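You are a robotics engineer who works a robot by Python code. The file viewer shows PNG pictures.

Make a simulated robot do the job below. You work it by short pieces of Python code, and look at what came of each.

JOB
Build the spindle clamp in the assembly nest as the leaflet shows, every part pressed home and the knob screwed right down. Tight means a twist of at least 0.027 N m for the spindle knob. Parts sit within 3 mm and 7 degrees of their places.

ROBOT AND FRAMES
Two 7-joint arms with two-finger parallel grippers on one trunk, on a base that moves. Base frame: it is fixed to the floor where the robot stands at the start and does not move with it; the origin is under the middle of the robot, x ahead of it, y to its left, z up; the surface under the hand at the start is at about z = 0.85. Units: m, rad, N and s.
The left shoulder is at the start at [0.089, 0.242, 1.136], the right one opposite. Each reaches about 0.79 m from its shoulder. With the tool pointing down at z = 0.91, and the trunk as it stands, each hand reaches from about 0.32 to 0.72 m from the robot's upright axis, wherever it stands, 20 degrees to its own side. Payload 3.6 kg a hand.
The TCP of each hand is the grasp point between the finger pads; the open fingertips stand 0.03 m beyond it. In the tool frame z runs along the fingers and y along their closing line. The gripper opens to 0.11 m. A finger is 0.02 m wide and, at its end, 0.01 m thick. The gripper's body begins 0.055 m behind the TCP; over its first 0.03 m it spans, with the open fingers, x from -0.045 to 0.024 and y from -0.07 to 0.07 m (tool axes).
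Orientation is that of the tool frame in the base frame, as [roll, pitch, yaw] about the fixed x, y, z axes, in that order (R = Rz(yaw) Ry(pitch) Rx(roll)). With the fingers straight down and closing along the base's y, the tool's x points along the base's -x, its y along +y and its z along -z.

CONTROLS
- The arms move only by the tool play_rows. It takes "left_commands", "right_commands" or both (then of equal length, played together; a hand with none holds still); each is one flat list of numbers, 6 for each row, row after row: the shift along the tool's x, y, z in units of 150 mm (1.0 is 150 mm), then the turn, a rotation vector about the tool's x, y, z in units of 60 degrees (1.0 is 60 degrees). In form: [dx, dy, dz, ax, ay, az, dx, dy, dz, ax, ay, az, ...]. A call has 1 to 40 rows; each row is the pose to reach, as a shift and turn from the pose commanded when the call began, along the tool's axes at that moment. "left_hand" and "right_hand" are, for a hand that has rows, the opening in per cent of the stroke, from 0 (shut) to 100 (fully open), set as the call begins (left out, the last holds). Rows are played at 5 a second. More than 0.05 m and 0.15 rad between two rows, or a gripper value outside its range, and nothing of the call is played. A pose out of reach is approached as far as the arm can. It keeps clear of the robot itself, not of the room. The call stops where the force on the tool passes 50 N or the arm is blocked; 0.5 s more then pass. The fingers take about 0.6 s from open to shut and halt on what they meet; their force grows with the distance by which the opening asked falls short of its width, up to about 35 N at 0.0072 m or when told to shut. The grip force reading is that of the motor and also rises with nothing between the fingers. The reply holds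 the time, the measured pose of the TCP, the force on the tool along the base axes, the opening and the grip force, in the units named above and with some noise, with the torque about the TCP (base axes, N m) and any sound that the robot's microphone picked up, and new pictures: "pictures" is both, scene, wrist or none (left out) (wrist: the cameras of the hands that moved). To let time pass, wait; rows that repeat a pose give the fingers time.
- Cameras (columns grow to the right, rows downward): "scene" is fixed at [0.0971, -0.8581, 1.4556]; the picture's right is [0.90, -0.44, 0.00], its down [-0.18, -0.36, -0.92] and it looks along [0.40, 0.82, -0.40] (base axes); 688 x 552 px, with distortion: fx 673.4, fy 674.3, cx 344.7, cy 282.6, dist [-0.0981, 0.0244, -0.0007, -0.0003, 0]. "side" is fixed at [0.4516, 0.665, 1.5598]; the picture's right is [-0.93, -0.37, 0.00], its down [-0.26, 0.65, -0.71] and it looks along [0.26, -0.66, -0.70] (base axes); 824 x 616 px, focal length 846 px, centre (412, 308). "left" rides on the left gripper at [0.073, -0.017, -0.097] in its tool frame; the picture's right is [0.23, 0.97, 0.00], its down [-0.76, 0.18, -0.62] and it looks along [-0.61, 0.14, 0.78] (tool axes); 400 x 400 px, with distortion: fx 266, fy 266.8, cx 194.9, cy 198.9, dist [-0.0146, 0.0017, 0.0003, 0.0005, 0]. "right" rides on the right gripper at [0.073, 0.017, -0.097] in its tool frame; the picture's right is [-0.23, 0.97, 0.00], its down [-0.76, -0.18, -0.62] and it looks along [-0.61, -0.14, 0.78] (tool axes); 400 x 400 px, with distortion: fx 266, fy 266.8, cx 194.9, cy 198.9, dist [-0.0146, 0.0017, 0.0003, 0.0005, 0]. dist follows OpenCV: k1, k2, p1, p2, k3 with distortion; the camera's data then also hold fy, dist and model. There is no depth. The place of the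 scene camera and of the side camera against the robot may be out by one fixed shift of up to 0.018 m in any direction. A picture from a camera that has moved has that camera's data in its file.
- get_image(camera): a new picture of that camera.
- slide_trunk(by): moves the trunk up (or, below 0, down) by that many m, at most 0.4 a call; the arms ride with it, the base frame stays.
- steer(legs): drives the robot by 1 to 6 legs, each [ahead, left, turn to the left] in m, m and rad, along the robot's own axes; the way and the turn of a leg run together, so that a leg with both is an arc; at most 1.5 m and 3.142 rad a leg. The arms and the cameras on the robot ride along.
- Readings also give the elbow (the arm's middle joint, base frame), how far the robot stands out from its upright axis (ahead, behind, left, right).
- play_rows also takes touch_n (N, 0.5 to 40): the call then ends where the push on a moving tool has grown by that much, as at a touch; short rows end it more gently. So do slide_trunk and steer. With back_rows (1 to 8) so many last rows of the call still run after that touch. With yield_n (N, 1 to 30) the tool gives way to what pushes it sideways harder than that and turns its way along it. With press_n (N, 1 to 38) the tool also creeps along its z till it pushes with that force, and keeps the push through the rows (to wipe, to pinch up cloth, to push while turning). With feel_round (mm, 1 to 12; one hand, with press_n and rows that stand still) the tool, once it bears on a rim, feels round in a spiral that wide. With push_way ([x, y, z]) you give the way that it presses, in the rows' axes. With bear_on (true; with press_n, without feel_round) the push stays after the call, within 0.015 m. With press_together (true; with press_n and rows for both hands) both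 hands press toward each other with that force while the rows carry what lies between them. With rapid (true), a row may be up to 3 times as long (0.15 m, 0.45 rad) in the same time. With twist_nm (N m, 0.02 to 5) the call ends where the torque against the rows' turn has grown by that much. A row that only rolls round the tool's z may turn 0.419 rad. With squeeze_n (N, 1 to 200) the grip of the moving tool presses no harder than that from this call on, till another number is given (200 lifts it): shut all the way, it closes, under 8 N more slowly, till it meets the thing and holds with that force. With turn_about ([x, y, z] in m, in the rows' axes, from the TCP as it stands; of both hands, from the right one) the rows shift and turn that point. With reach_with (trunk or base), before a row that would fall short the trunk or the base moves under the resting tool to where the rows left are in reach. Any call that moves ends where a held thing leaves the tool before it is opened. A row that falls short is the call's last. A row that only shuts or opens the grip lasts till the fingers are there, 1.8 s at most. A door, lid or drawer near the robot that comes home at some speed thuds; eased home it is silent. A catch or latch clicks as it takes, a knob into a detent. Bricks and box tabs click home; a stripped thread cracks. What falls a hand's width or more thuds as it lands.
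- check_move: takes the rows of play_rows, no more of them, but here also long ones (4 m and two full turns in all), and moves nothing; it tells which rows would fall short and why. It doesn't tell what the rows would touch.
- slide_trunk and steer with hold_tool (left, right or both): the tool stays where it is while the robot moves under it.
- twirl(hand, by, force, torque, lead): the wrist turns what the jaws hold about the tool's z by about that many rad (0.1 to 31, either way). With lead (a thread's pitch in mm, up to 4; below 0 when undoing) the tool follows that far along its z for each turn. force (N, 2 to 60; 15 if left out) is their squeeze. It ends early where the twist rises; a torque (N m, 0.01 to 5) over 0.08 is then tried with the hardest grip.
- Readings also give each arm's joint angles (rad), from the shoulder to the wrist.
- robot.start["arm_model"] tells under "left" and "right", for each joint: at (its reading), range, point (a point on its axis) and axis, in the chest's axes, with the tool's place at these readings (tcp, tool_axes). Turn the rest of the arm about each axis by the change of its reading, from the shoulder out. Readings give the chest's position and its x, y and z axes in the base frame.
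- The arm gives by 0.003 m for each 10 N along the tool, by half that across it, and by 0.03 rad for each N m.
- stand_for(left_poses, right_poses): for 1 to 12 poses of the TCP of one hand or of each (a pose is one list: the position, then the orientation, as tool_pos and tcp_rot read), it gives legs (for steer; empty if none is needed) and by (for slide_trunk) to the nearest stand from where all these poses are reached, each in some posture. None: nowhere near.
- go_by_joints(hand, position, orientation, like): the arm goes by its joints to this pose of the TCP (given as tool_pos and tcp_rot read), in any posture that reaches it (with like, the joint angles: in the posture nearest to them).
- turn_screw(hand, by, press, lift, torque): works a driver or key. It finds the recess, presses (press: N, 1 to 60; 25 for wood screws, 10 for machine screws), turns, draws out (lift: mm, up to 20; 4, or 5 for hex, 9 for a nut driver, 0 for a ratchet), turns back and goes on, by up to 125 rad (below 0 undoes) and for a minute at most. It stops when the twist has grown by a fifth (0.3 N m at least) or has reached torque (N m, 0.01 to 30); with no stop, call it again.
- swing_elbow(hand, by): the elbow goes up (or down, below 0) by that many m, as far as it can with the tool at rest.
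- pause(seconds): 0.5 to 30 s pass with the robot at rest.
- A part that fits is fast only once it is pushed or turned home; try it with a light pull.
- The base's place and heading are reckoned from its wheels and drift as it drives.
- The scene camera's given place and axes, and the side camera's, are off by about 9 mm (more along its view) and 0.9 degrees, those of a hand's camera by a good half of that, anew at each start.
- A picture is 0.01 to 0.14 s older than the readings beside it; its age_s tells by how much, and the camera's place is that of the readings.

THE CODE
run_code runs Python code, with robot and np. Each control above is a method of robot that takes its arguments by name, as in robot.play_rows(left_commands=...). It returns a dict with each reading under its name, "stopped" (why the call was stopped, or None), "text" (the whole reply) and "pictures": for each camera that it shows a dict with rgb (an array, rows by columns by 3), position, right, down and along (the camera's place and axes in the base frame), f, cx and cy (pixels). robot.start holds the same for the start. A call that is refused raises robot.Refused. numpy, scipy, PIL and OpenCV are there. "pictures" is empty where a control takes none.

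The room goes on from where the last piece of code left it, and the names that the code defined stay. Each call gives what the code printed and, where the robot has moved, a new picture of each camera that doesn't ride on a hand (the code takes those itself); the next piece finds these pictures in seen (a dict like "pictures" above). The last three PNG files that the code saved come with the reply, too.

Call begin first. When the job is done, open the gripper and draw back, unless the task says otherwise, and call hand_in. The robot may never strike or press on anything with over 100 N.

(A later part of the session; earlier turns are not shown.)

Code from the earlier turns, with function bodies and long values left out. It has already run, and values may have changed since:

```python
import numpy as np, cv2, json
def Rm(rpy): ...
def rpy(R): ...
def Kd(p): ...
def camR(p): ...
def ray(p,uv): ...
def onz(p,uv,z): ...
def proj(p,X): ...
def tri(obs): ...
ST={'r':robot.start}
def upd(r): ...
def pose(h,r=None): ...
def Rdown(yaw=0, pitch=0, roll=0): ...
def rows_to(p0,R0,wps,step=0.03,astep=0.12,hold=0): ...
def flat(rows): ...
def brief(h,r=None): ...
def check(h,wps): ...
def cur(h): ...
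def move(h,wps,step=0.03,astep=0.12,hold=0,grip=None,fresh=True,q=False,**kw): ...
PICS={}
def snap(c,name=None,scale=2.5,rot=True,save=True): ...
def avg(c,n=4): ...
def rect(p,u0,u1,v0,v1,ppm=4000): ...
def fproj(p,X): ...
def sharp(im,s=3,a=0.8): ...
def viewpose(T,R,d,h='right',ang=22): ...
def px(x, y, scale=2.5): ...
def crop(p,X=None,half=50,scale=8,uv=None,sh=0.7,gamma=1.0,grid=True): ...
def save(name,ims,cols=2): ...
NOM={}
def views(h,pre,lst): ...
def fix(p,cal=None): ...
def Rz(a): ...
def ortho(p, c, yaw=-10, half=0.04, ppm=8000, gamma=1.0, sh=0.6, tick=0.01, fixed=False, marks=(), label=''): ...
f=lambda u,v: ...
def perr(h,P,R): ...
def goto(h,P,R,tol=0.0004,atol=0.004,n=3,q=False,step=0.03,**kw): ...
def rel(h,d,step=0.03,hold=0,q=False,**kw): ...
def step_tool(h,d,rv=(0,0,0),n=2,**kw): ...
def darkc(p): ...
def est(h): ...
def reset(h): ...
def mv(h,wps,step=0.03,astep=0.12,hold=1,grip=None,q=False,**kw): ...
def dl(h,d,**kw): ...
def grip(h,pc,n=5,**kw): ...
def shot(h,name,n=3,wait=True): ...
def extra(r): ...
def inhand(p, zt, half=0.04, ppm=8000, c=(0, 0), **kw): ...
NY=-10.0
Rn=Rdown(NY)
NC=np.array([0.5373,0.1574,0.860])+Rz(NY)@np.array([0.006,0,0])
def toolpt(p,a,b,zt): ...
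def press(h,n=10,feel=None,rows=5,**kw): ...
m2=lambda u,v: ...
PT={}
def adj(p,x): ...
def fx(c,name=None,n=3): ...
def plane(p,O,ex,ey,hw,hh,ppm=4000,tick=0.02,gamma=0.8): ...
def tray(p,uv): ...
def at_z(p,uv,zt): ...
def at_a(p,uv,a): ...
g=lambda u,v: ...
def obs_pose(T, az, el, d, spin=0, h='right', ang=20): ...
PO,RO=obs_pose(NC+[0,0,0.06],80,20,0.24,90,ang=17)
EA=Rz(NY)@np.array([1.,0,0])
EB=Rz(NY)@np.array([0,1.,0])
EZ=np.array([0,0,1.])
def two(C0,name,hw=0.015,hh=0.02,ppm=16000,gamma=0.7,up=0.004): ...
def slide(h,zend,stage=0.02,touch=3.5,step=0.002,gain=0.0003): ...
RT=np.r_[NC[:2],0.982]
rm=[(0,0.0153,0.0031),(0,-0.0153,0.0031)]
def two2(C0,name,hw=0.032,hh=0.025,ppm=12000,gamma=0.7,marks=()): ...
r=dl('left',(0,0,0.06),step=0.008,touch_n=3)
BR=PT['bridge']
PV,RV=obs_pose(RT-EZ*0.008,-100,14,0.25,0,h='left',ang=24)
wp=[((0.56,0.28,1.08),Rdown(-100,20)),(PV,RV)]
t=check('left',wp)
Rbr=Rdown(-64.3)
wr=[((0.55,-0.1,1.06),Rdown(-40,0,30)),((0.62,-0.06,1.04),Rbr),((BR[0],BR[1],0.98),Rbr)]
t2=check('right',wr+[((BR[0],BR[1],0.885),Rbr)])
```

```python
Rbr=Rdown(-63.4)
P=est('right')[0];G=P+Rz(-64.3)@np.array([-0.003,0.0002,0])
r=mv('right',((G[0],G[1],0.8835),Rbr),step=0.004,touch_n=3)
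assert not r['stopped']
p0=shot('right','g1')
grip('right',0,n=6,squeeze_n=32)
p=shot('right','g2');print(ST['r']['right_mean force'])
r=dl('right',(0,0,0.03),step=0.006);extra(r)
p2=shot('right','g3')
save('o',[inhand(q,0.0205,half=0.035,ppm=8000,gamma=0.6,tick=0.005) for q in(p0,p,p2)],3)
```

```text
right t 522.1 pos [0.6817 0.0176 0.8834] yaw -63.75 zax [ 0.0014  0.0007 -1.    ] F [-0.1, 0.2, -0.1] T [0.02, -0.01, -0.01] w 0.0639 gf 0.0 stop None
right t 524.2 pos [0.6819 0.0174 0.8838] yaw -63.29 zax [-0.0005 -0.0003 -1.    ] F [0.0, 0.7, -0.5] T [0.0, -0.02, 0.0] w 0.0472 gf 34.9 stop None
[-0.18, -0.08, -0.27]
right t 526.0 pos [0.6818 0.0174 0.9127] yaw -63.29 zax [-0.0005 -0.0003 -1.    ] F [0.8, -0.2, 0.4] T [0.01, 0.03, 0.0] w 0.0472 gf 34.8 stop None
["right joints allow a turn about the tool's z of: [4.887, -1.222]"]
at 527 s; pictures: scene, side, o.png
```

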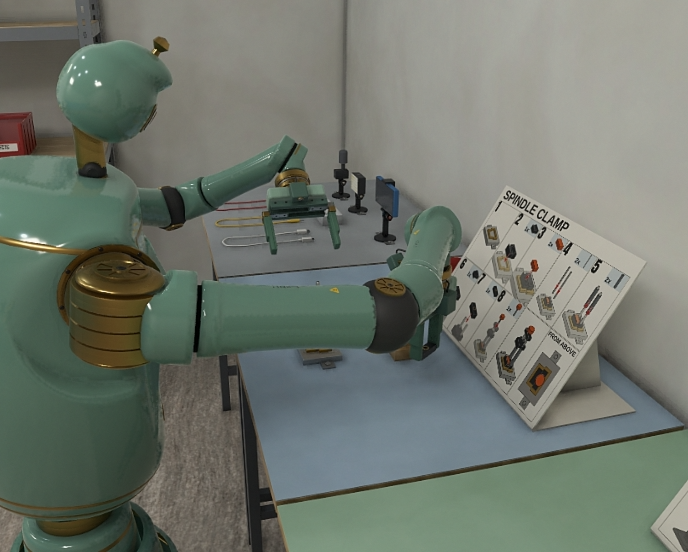

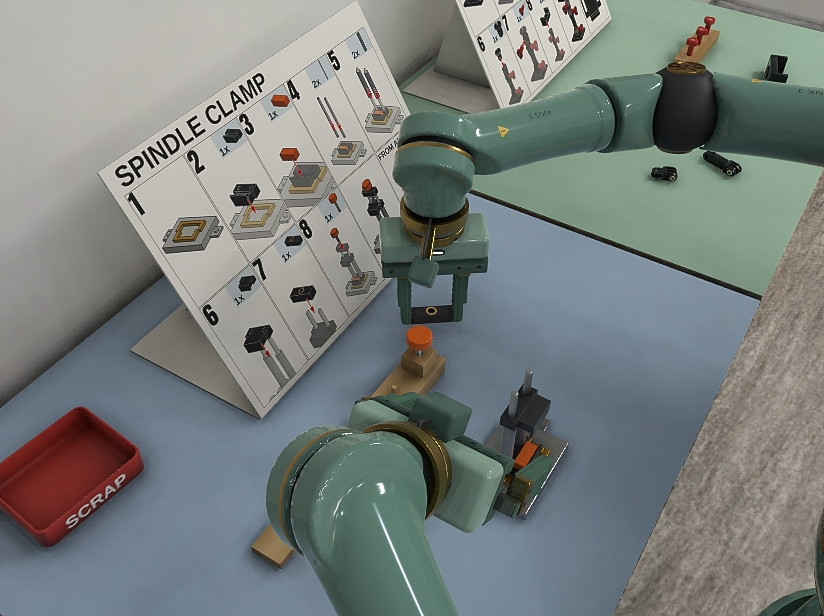

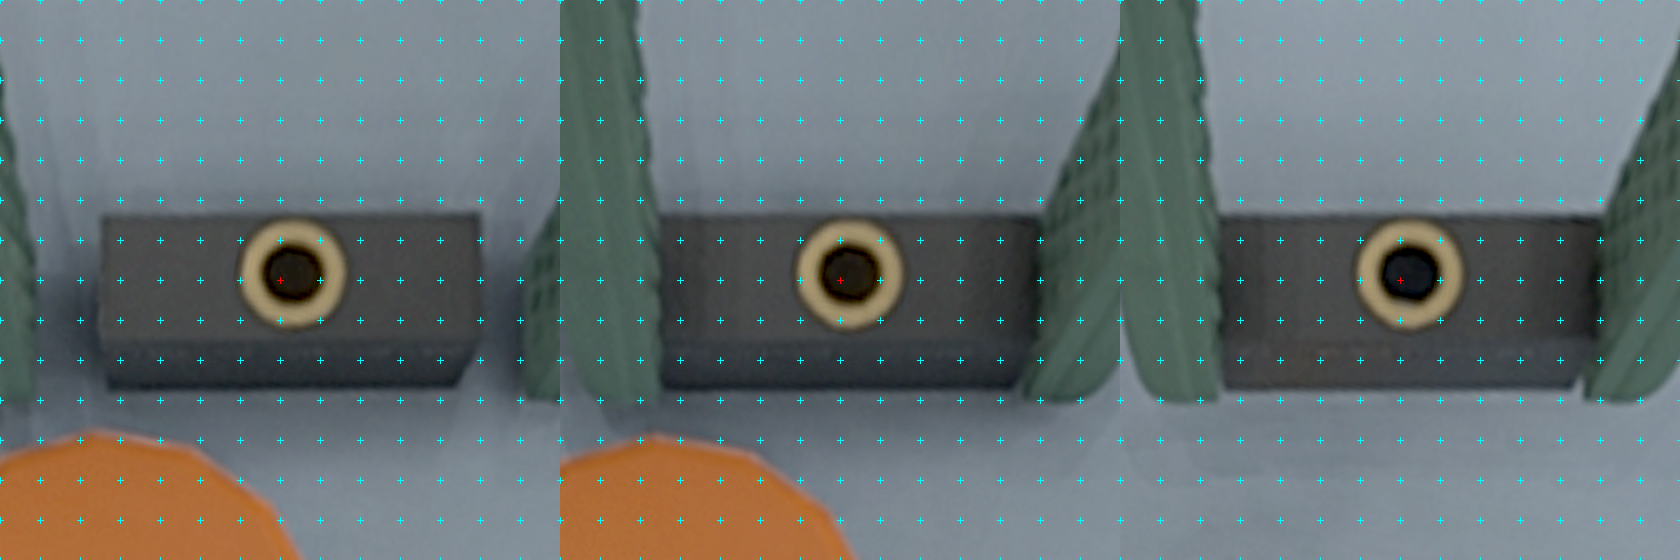

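```python
T=RT-Rz(NY)@np.array([0.0003,-0.0011,0])
A=T+EA*0.014
wr=[((0.67,0.02,1.06),Rbr),((A[0],A[1],1.06),Rn)]
t=check('right',wr+[((T[0],T[1],1.0),Rn)]);print(t)
assert 'every' in t
mv('right',wr,step=0.025)
r=mv('right',((A[0],A[1],1.024),Rn),step=0.005,touch_n=3)
def two3(C0,name,hw=0.03,hh=0.03,ppm=12000,gamma=0.7,marks=()):
    pr=shot('right',name+'r');pl=shot('left',name+'l',wait=False)
    save('o',np.hstack([ortho(pr,C0,yaw=NY,half=hh,ppm=ppm,gamma=gamma,tick=0.005,marks=marks),sharp(plane(pl,C0+EB*0.0153,EA,-EZ,hw,hh,ppm,tick=0.005,gamma=gamma),9,0.3)]));return pr,pl
pr,pl=two3(RT,'g4',marks=rm)
print(Rz(-NY)@(toolpt(pr,0.0003,-0.0011,0.033)-RT))
```

```text
every row is in reach
right t 529.9 pos [0.5592 0.1544 1.0616] yaw -9.78 zax [-0.0033  0.0042 -1.    ] F [0.3, 0.1, -0.2] T [0.0, 0.0, 0.01] w 0.0472 gf 34.7 stop None
right t 532.2 pos [0.5575 0.1562 1.0227] yaw -9.89 zax [-0.0033  0.0042 -1.    ] F [-0.4, -1.2, -0.9] T [0.03, -0.01, -0.02] w 0.0472 gf 34.6 stop None
[0.0138 0.0007 0.0083]
at 533 s; pictures: scene, side, o.png
```

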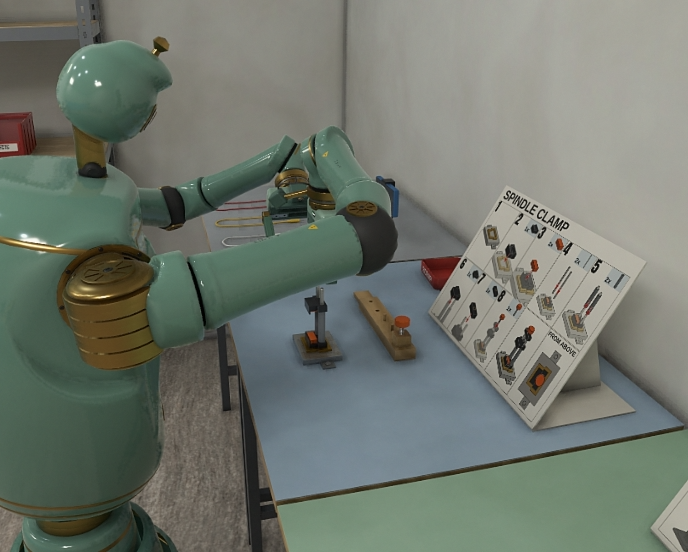

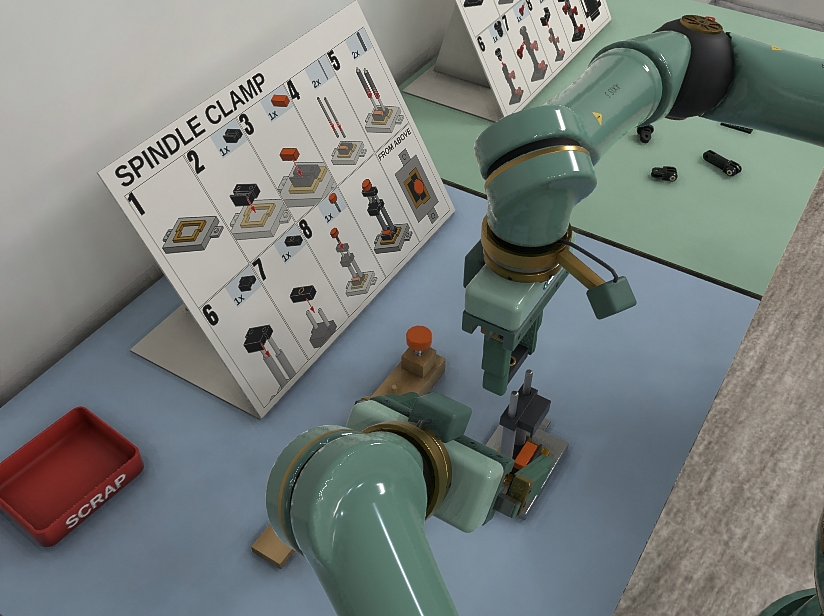

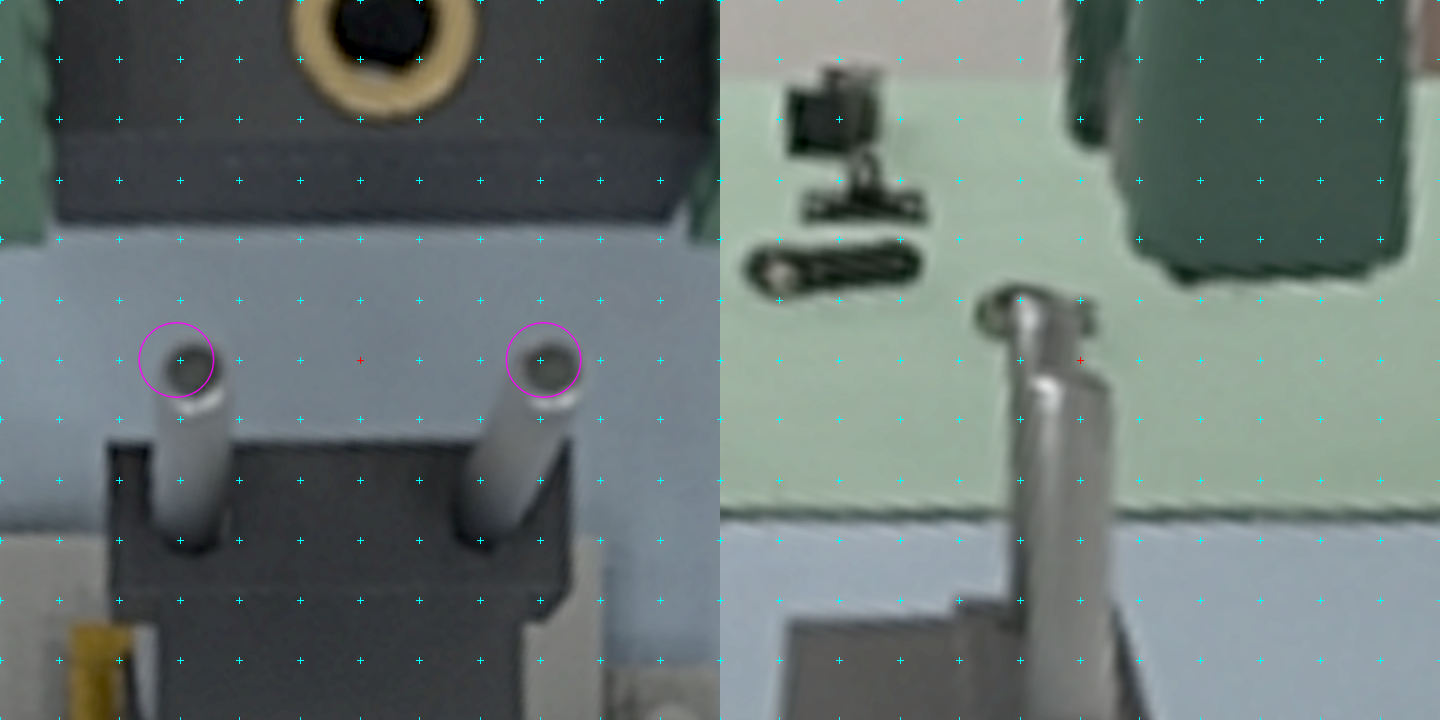

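```python
dl('right',-EA*0.014-EB*0.0018,step=0.005)
r=dl('right',-EZ*0.005,step=0.002,touch_n=2.5)
pr,pl=two3(RT,'g5',marks=rm)
print(Rz(-NY)@(toolpt(pr,0.0003,-0.0011,0.033)-RT))
save('o2',plane(pr,RT,-EB,-EZ,0.035,0.035,10000,tick=0.005,gamma=0.6))
```

```text
right t 533.9 pos [0.5425 0.1564 1.0239] yaw -10.06 zax [-0.0043  0.0044 -1.    ] F [-0.8, -0.6, -0.1] T [-0.02, 0.0, 0.0] w 0.0472 gf 35.2 stop None
right t 535.0 pos [0.5425 0.1549 1.0191] yaw -10.06 zax [ 0.0039 -0.0011 -1.    ] F [-0.2, -0.3, -1.0] T [0.0, 0.02, 0.04] w 0.0472 gf 34.2 stop None
[-0.     -0.0016  0.0037]
at 536 s; pictures: scene, side, o.png, o2.png
```

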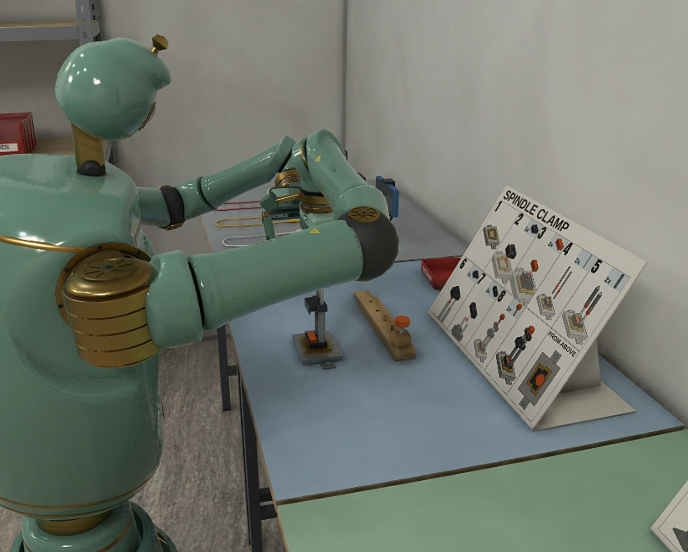

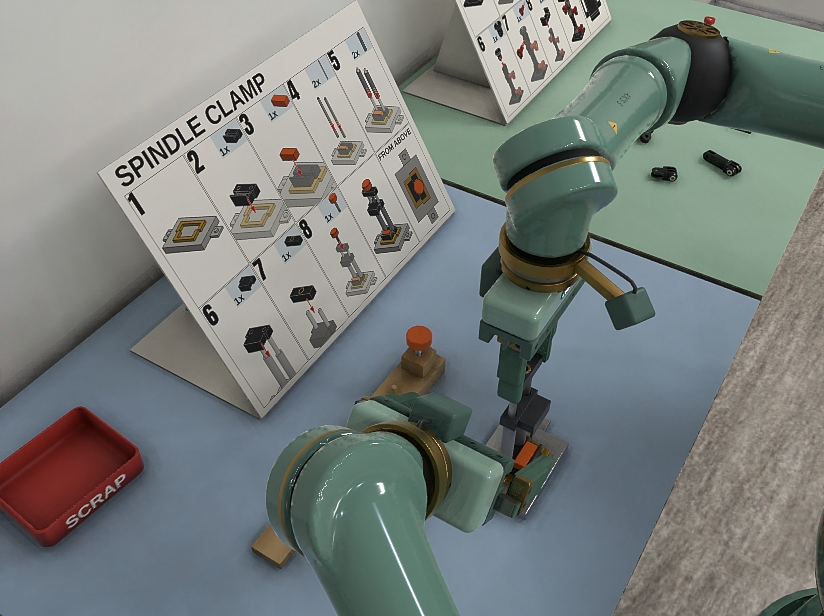

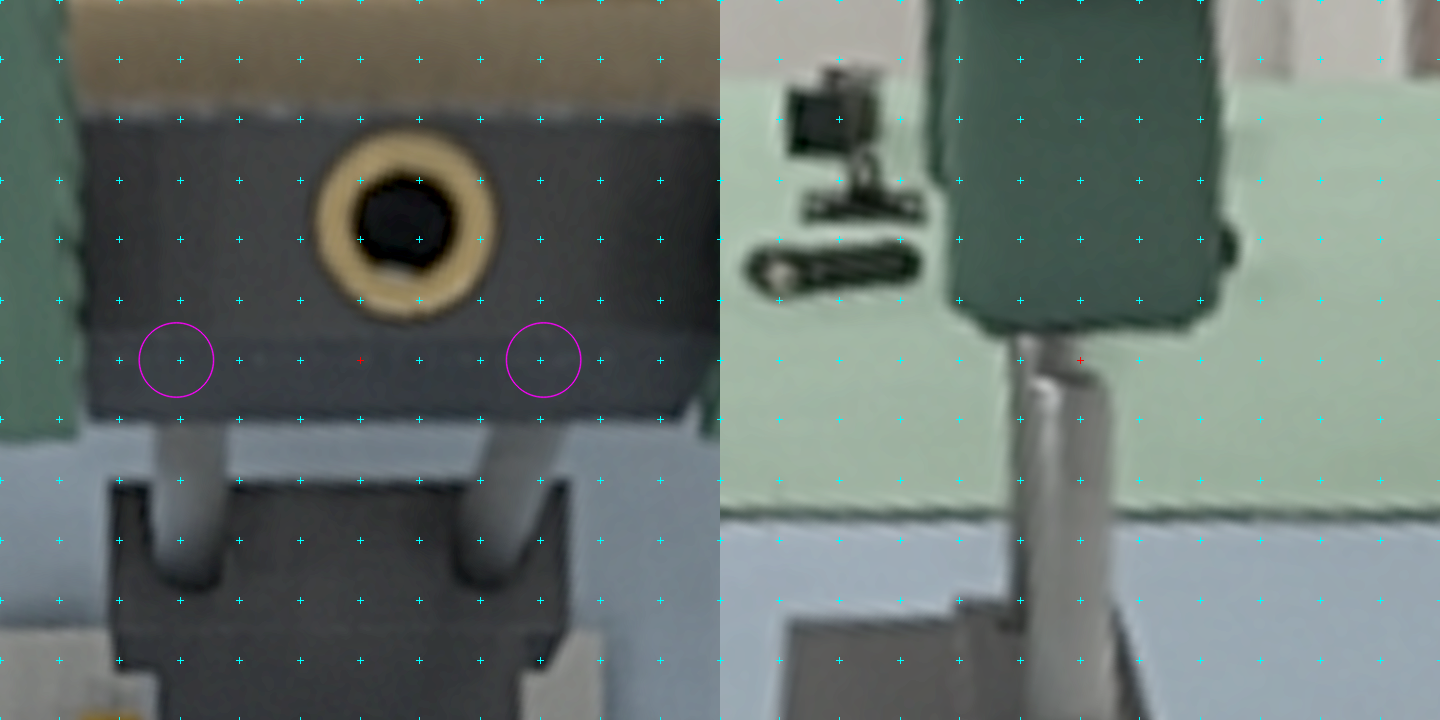

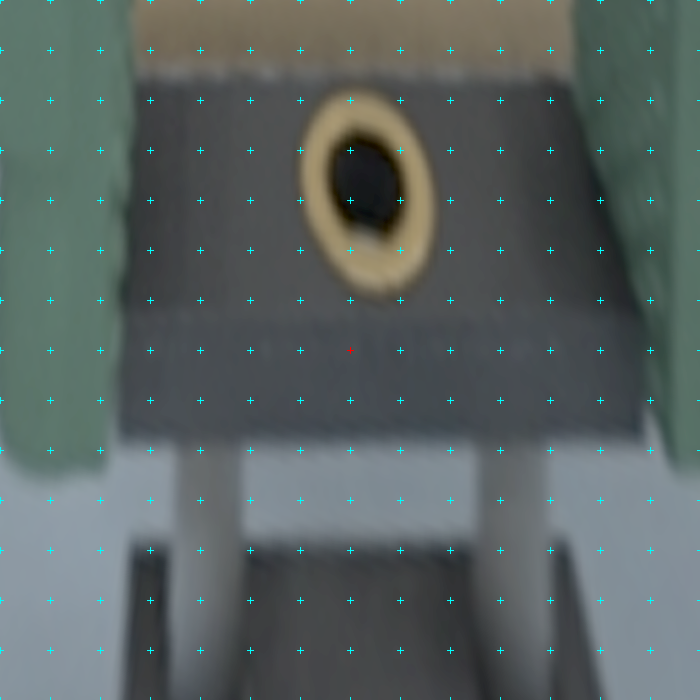

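```python
dl('right',EB*0.0008)
r=dl('right',-EZ*0.018,step=0.001,touch_n=3.5);extra(r)
pr,pl=two3(RT,'g6',marks=rm);print(ST['r']['right_mean force'])
print(Rz(-NY)@(toolpt(pr,0.0003,-0.0011,0.033)-RT))
save('o2',plane(pr,RT,-EB,-EZ,0.035,0.035,10000,tick=0.005,gamma=0.6))
```

```text
right t 536.0 pos [0.5429 0.1579 1.0197] yaw -10.06 zax [ 0.0019 -0.0008 -1.    ] F [-0.7, -1.6, -1.0] T [-0.01, 0.01, -0.01] w 0.0472 gf 35.4 stop None
right t 540.0 pos [0.543  0.1565 1.0038] yaw -10.00 zax [-0.0014 -0.0024 -1.    ] F [-2.7, -1.9, 1.7] T [-0.04, 0.08, -0.01] w 0.0472 gf 35.0 stop stopped in row 17 (right hand): the force on the tool changed by as much as was asked; the commanded pose now lies on the row's line, as far along as the tool got
["right joints allow a turn about the tool's z of: [5.585, -0.873]", 'heard: snap', "stopped in row 17 (right hand): the force on the tool changed by as much as was asked; the commanded pose now lies on the row's line, as far along as the tool got"]
[-2.39, -2.49, 1.86]
[-0.0006 -0.0008 -0.0109]
at 540 s; pictures: scene, side, o.png, o2.png
```

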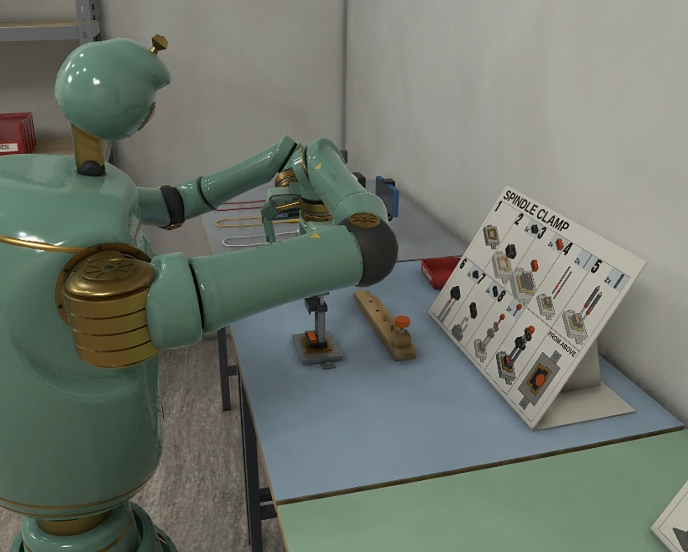

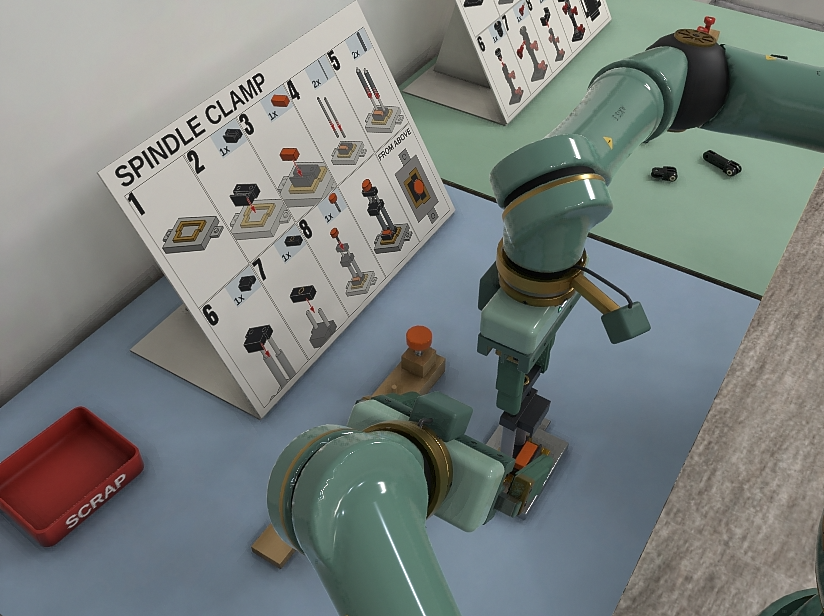

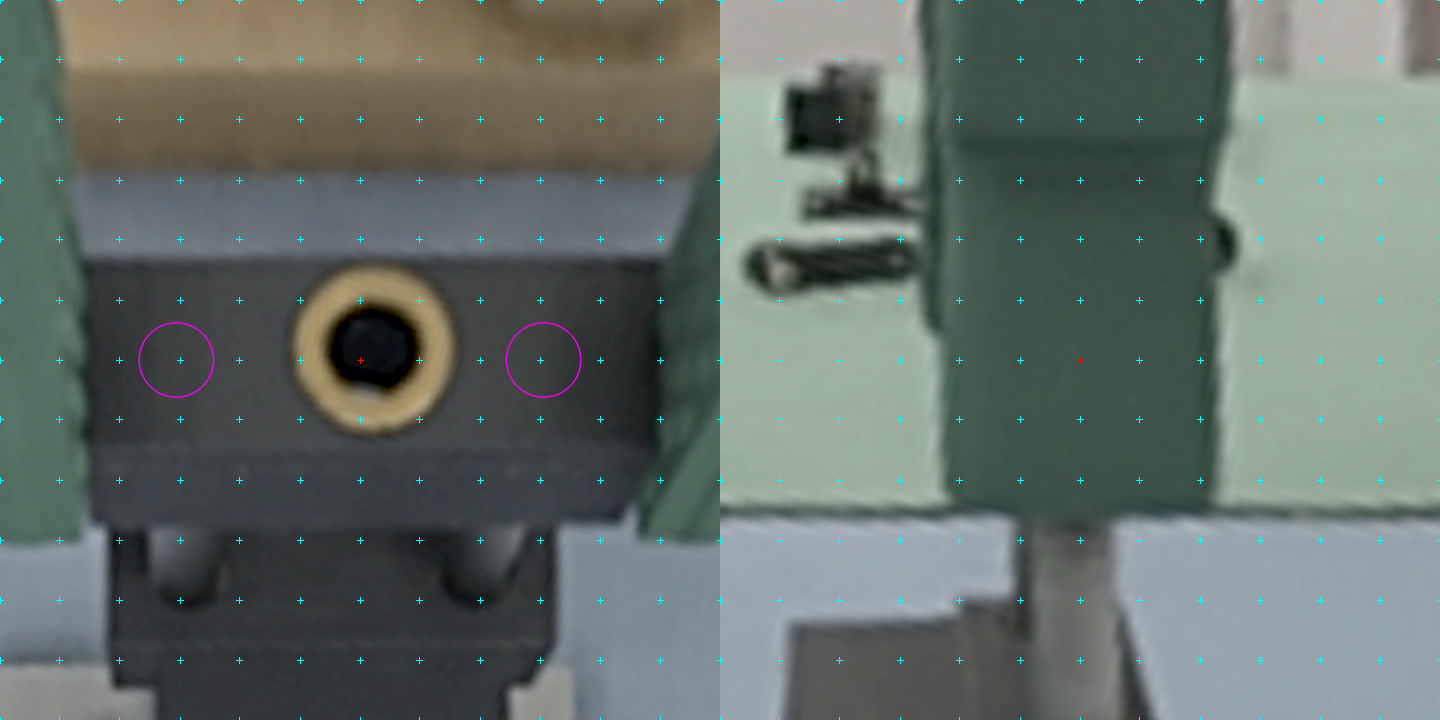

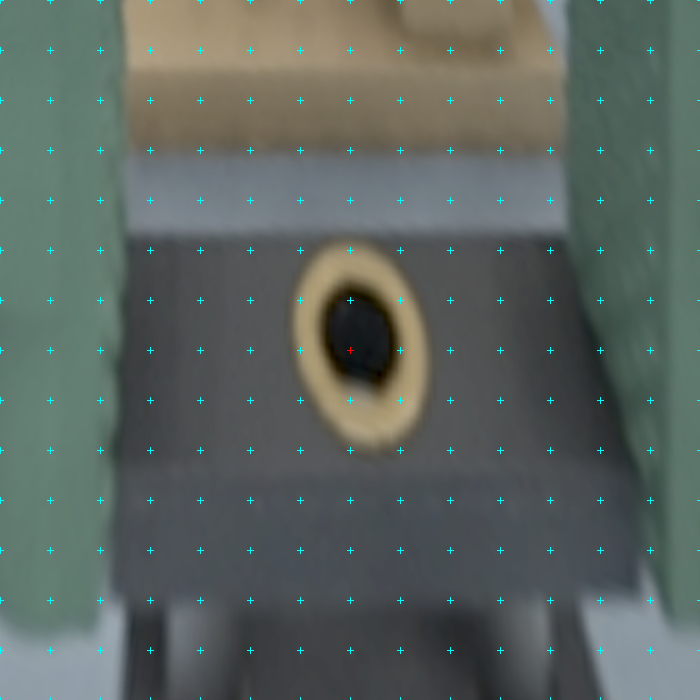

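```python
dl('right',(-0.0004,-0.0004,0),q=True)
r=dl('right',(0,0,-0.0032),step=0.001);extra(r)
upd(robot.pause(seconds=1.0));print(ST['r']['right_mean force']);extra(ST['r'])
r=dl('right',(0,0,0.003),step=0.001);extra(r)
r=grip('right',58);extra(r)
r=dl('right',(0,0,0.03),step=0.008,touch_n=3);extra(r)
BT=np.r_[NC[:2],0.984]
pr,pl=two3(BT,'g7',hh=0.04,ppm=9000,marks=[(0,0,0.004)])
```

```text
right t 542.1 pos [0.543  0.1565 1.0038] yaw -10.00 zax [-0.0014 -0.0024 -1.    ] F [-0.1, -2.0, 8.5] T [-0.03, 0.06, -0.04] w 0.0472 gf 34.6 stop None
["right joints allow a turn about the tool's z of: [5.585, -0.873]"]
[-1.06, -1.44, 8.48]
[]
right t 544.0 pos [0.5431 0.1565 1.0038] yaw -9.89 zax [-0.0034 -0.002  -1.    ] F [-1.1, -0.3, 2.8] T [0.04, 0.06, -0.02] w 0.0472 gf 35.0 stop None
["right joints allow a turn about the tool's z of: [5.585, -0.873]"]
right t 545.4 pos [0.543  0.1569 1.006 ] yaw -9.89 zax [-0.0034 -0.002  -1.    ] F [0.0, 0.1, 0.1] T [-0.01, 0.01, -0.01] w 0.0639 gf 0.1 stop None
["right joints allow a turn about the tool's z of: [5.585, -0.873]"]
right t 547.1 pos [0.5422 0.1581 1.0352] yaw -9.83 zax [-0.0044 -0.0019 -1.    ] F [-0.2, -0.6, -0.3] T [-0.01, -0.01, -0.04] w 0.0639 gf 0.0 stop None
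["right joints allow a turn about the tool's z of: [5.585, -0.873]"]
at 548 s; pictures: scene, side, o.png
```

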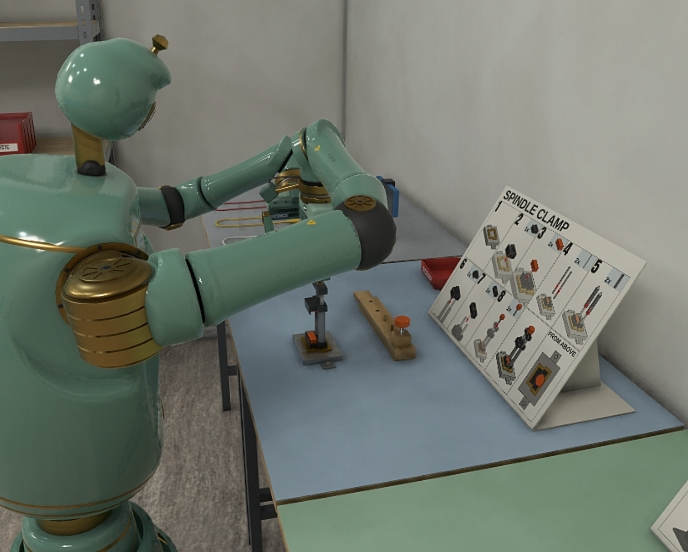

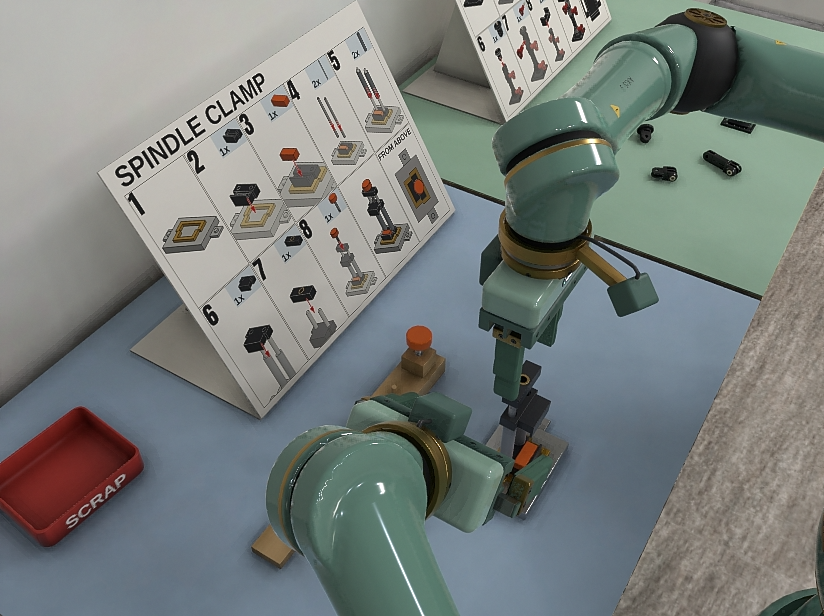

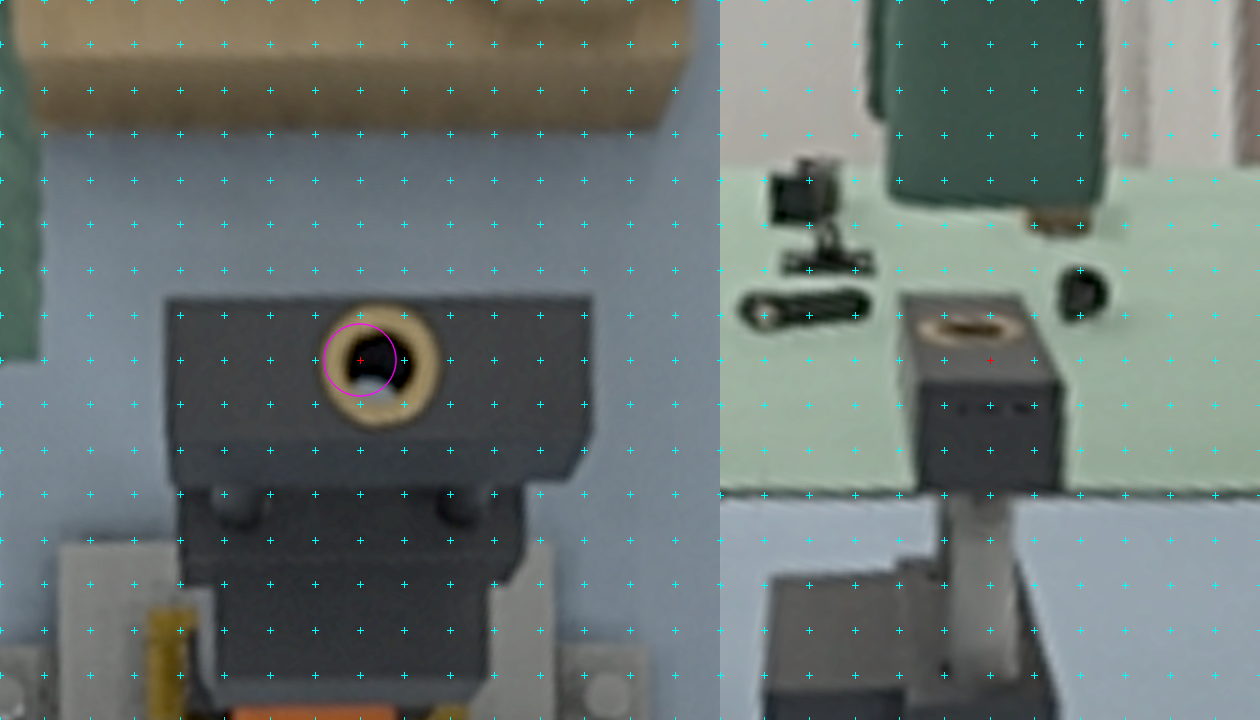

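```python
KN=PT['knob']
Rk=Rdown(-40)
wr=[((0.56,0.14,1.06),Rn),((KN[0],KN[1],1.04),Rk),((KN[0],KN[1],0.965),Rk)]
t=check('right',wr+[((KN[0],KN[1],0.94),Rk)]);print(t)
assert 'every' in t
mv('right',wr,grip=45)
p=shot('right','k0')
save('o',[ortho(p,KN,yaw=-40,half=0.03,ppm=11000,marks=[(0,0,0.014)]),ortho(PICS['u0'],KN,yaw=-40,half=0.03,ppm=11000,marks=[(0,0,0.014)])])
print(Rz(40)@(toolpt(p,0,-0.0011,0.045)-KN))
```

```text
every row is in reach
right t 550.2 pos [0.67   0.0823 0.9642] yaw -39.85 zax [-0.0009 -0.0026 -1.    ] F [-0.8, -0.4, 0.7] T [0.02, 0.01, 0.02] w 0.0494 gf 0.1 stop None
[-0.     -0.0016 -0.0013]
at 551 s; pictures: scene, side, o.png
```

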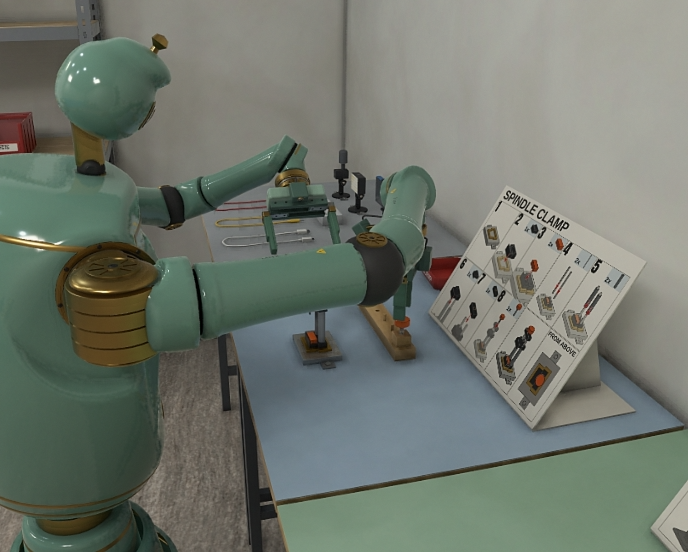

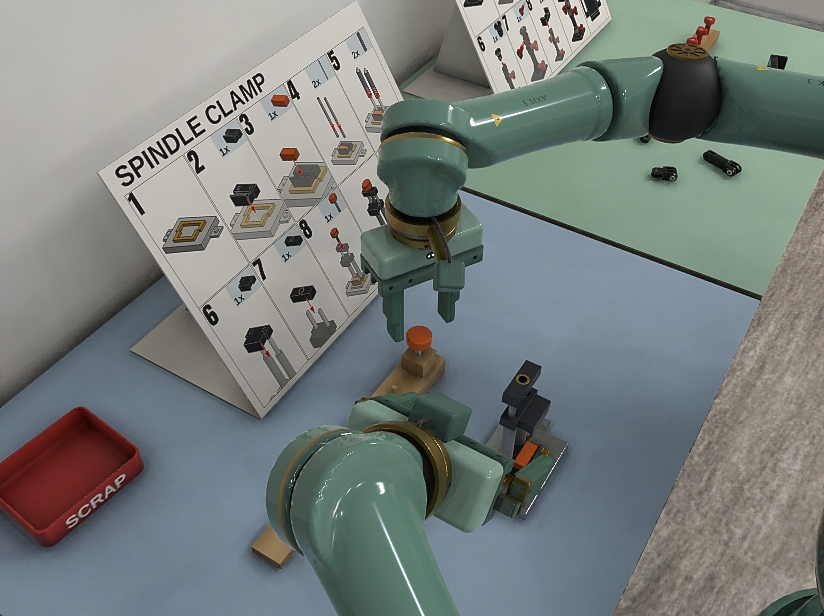

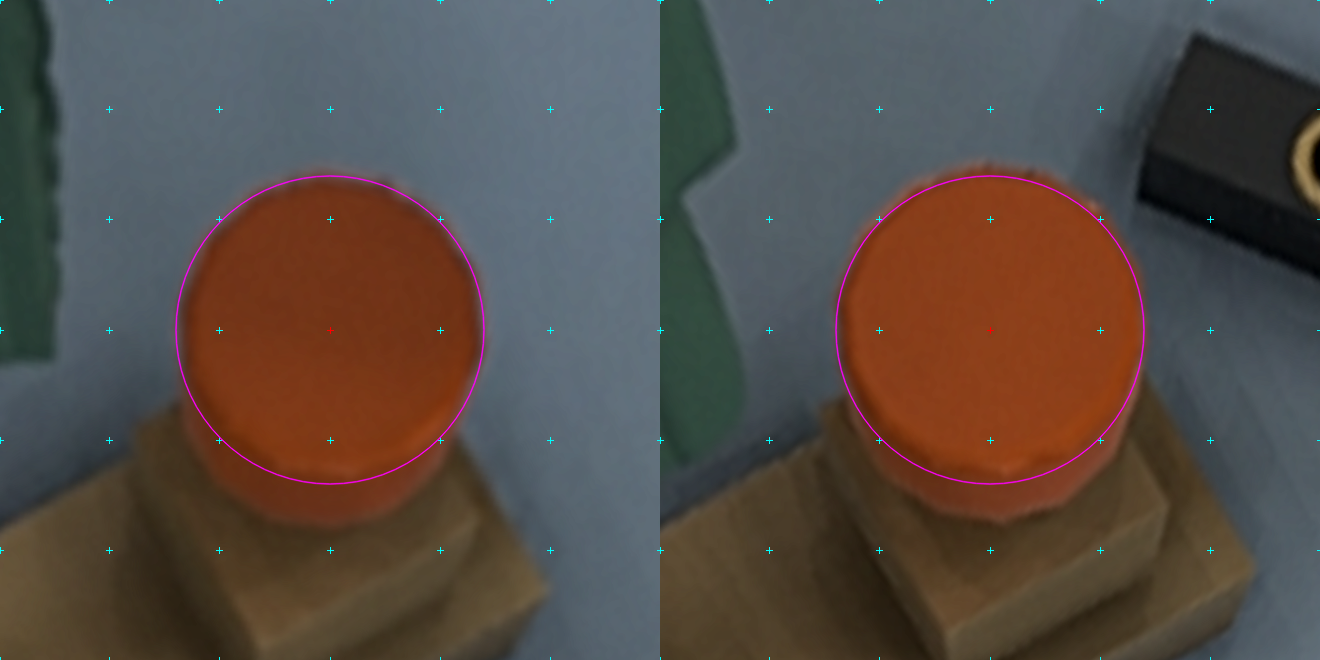

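```python
P=est('right')[0];G=P+Rz(-40)@np.array([0.0003,0.0015,0])
Rk=Rdown(-50)
r=mv('right',((G[0],G[1],0.941),Rk),step=0.004,touch_n=3)
assert not r['stopped']
p0=shot('right','k1')
grip('right',0,n=6,squeeze_n=25)
p=shot('right','k2');print(ST['r']['right_mean force'])
r=dl('right',(0,0,0.045),step=0.003,touch_n=4);extra(r)
p2=shot('right','k3')
save('o',[inhand(q,0.0205,half=0.035,ppm=8000,gamma=0.8,tick=0.005,marks=[(0,-0.0011,0.0135)]) for q in(p0,p,p2)],3)
```

```text
right t 552.4 pos [0.671  0.0839 0.9401] yaw -50.05 zax [-0.0031  0.0013 -1.    ] F [-0.3, 0.5, -0.4] T [0.0, -0.03, 0.01] w 0.0494 gf 0.1 stop None
right t 555.1 pos [0.671  0.0842 0.9403] yaw -50.05 zax [-0.0011  0.0004 -1.    ] F [-0.9, 0.6, -0.2] T [0.0, 0.01, 0.02] w 0.0265 gf 20.9 stop None
[-0.82, 0.15, 0.01]
right t 559.0 pos [0.6717 0.0839 0.9864] yaw -50.05 zax [ 0.0002 -0.0011 -1.    ] F [0.1, -0.3, 0.2] T [0.0, -0.01, -0.01] w 0.0265 gf 21.0 stop None
["right joints allow a turn about the tool's z of: [5.236, -1.047]"]
at 560 s; pictures: scene, side, o.png
```

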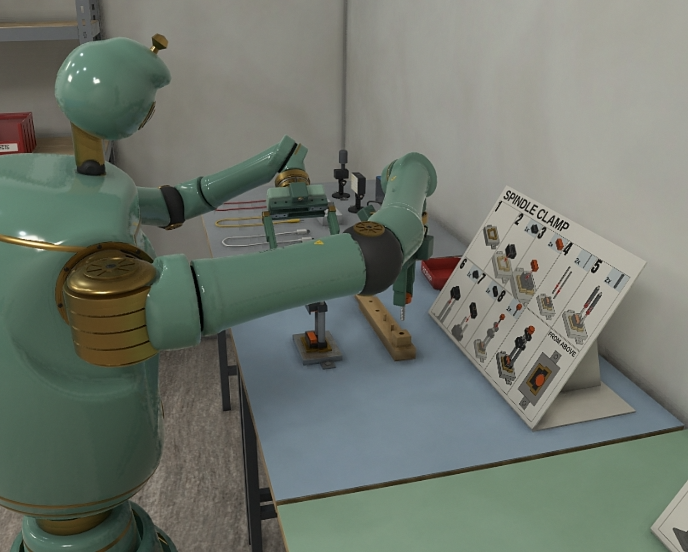

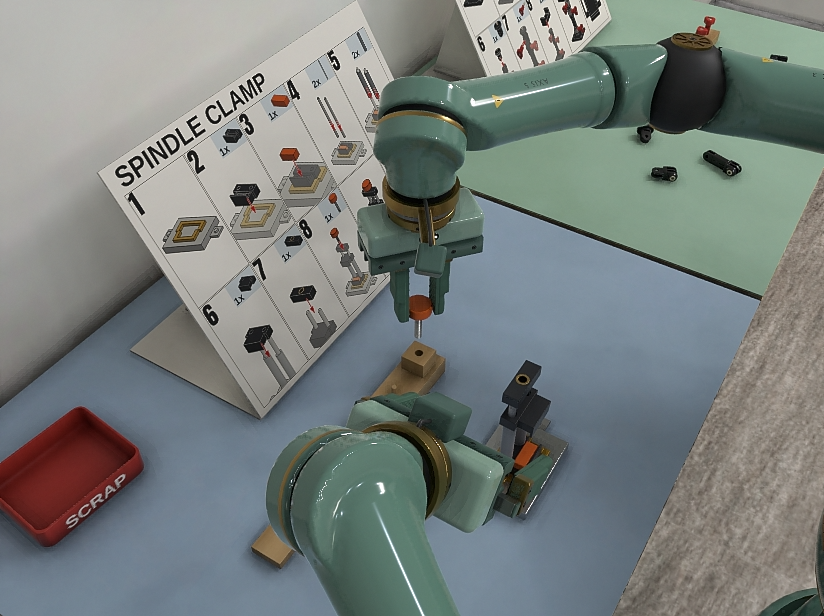

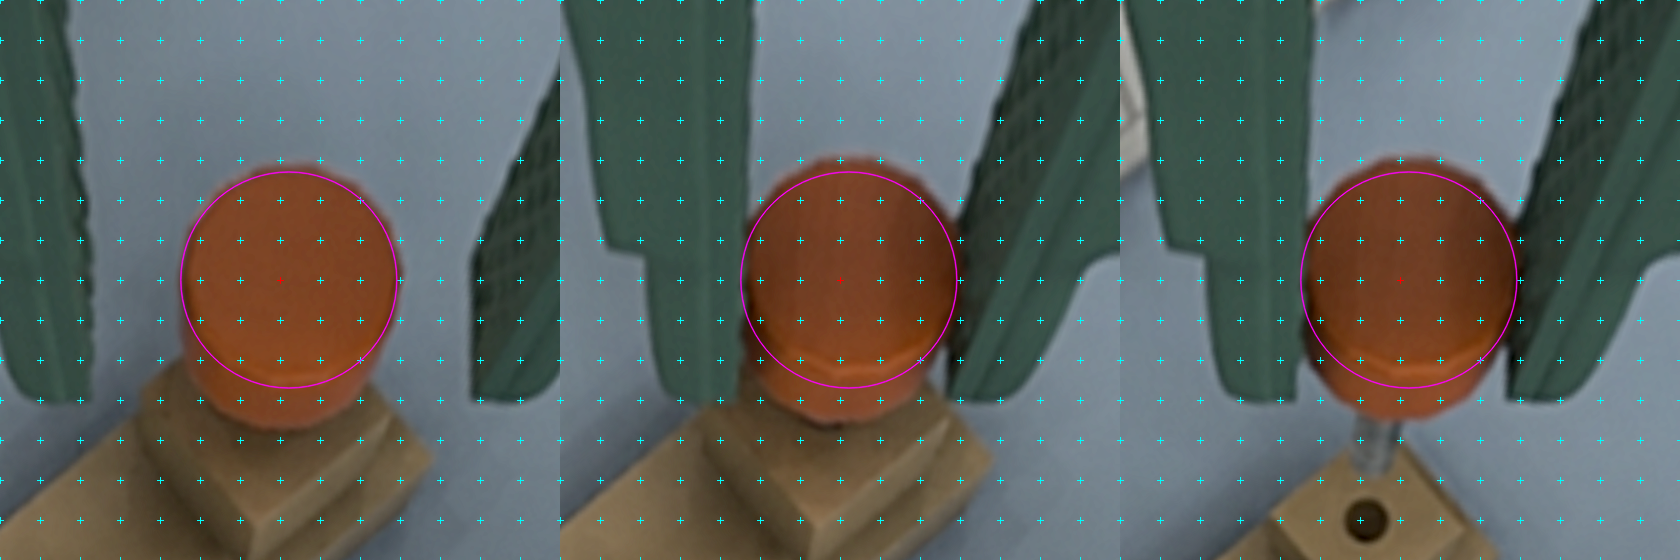

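```python
dl('left',(0.004,0.022,0.006))
KH=BT-EB*0.0005
mv('right',[((0.66,0.085,1.085),Rk),((KH[0],KH[1],1.085),Rn)],step=0.025)
ims=[]
for yaw in(-10,-100,-190):
    t=check('right',[((KH[0],KH[1],1.075),Rdown(yaw))])
    if 'every' not in t: print(t);continue
    mv('right',((KH[0],KH[1],1.075),Rdown(yaw)))
    pl=shot('left',f'k4_{-yaw}',n=4)
    ims.append(sharp(plane(pl,BT+EZ*0.03,EA,-EZ,0.022,0.045,12000,tick=0.005,gamma=0.8),7,0.5))
save('o',ims,3)
```

```text
left t 560.5 pos [0.5643 0.2964 1.0347] yaw -99.85 zax [-0.1337 -0.7775 -0.6145] F [0.6, 0.4, -0.6] T [-0.05, 0.0, 0.02] w 0.11 gf 0.1 stop None
right t 563.1 pos [0.5422 0.1575 1.0842] yaw -10.18 zax [-0.0003 -0.0016 -1.    ] F [-0.2, 0.3, -0.2] T [-0.02, 0.01, 0.0] w 0.0265 gf 20.9 stop None
right t 563.9 pos [0.5433 0.1557 1.0748] yaw -10.29 zax [-0.0003 -0.0016 -1.    ] F [0.3, 0.1, 0.4] T [0.03, 0.0, 0.04] w 0.0265 gf 20.5 stop None
right t 567.6 pos [0.5438 0.1561 1.0751] yaw -99.67 zax [-0.0011 -0.0029 -1.    ] F [-0.2, -0.7, 0.7] T [0.01, -0.02, 0.02] w 0.0265 gf 21.1 stop None
right t 571.3 pos [0.5436 0.156  1.0756] yaw 170.15 zax [ 0.0007 -0.0017 -1.    ] F [-0.4, 0.9, -0.7] T [0.04, 0.02, 0.04] w 0.0265 gf 21.0 stop None
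at 572 s; pictures: scene, side, o.png
```

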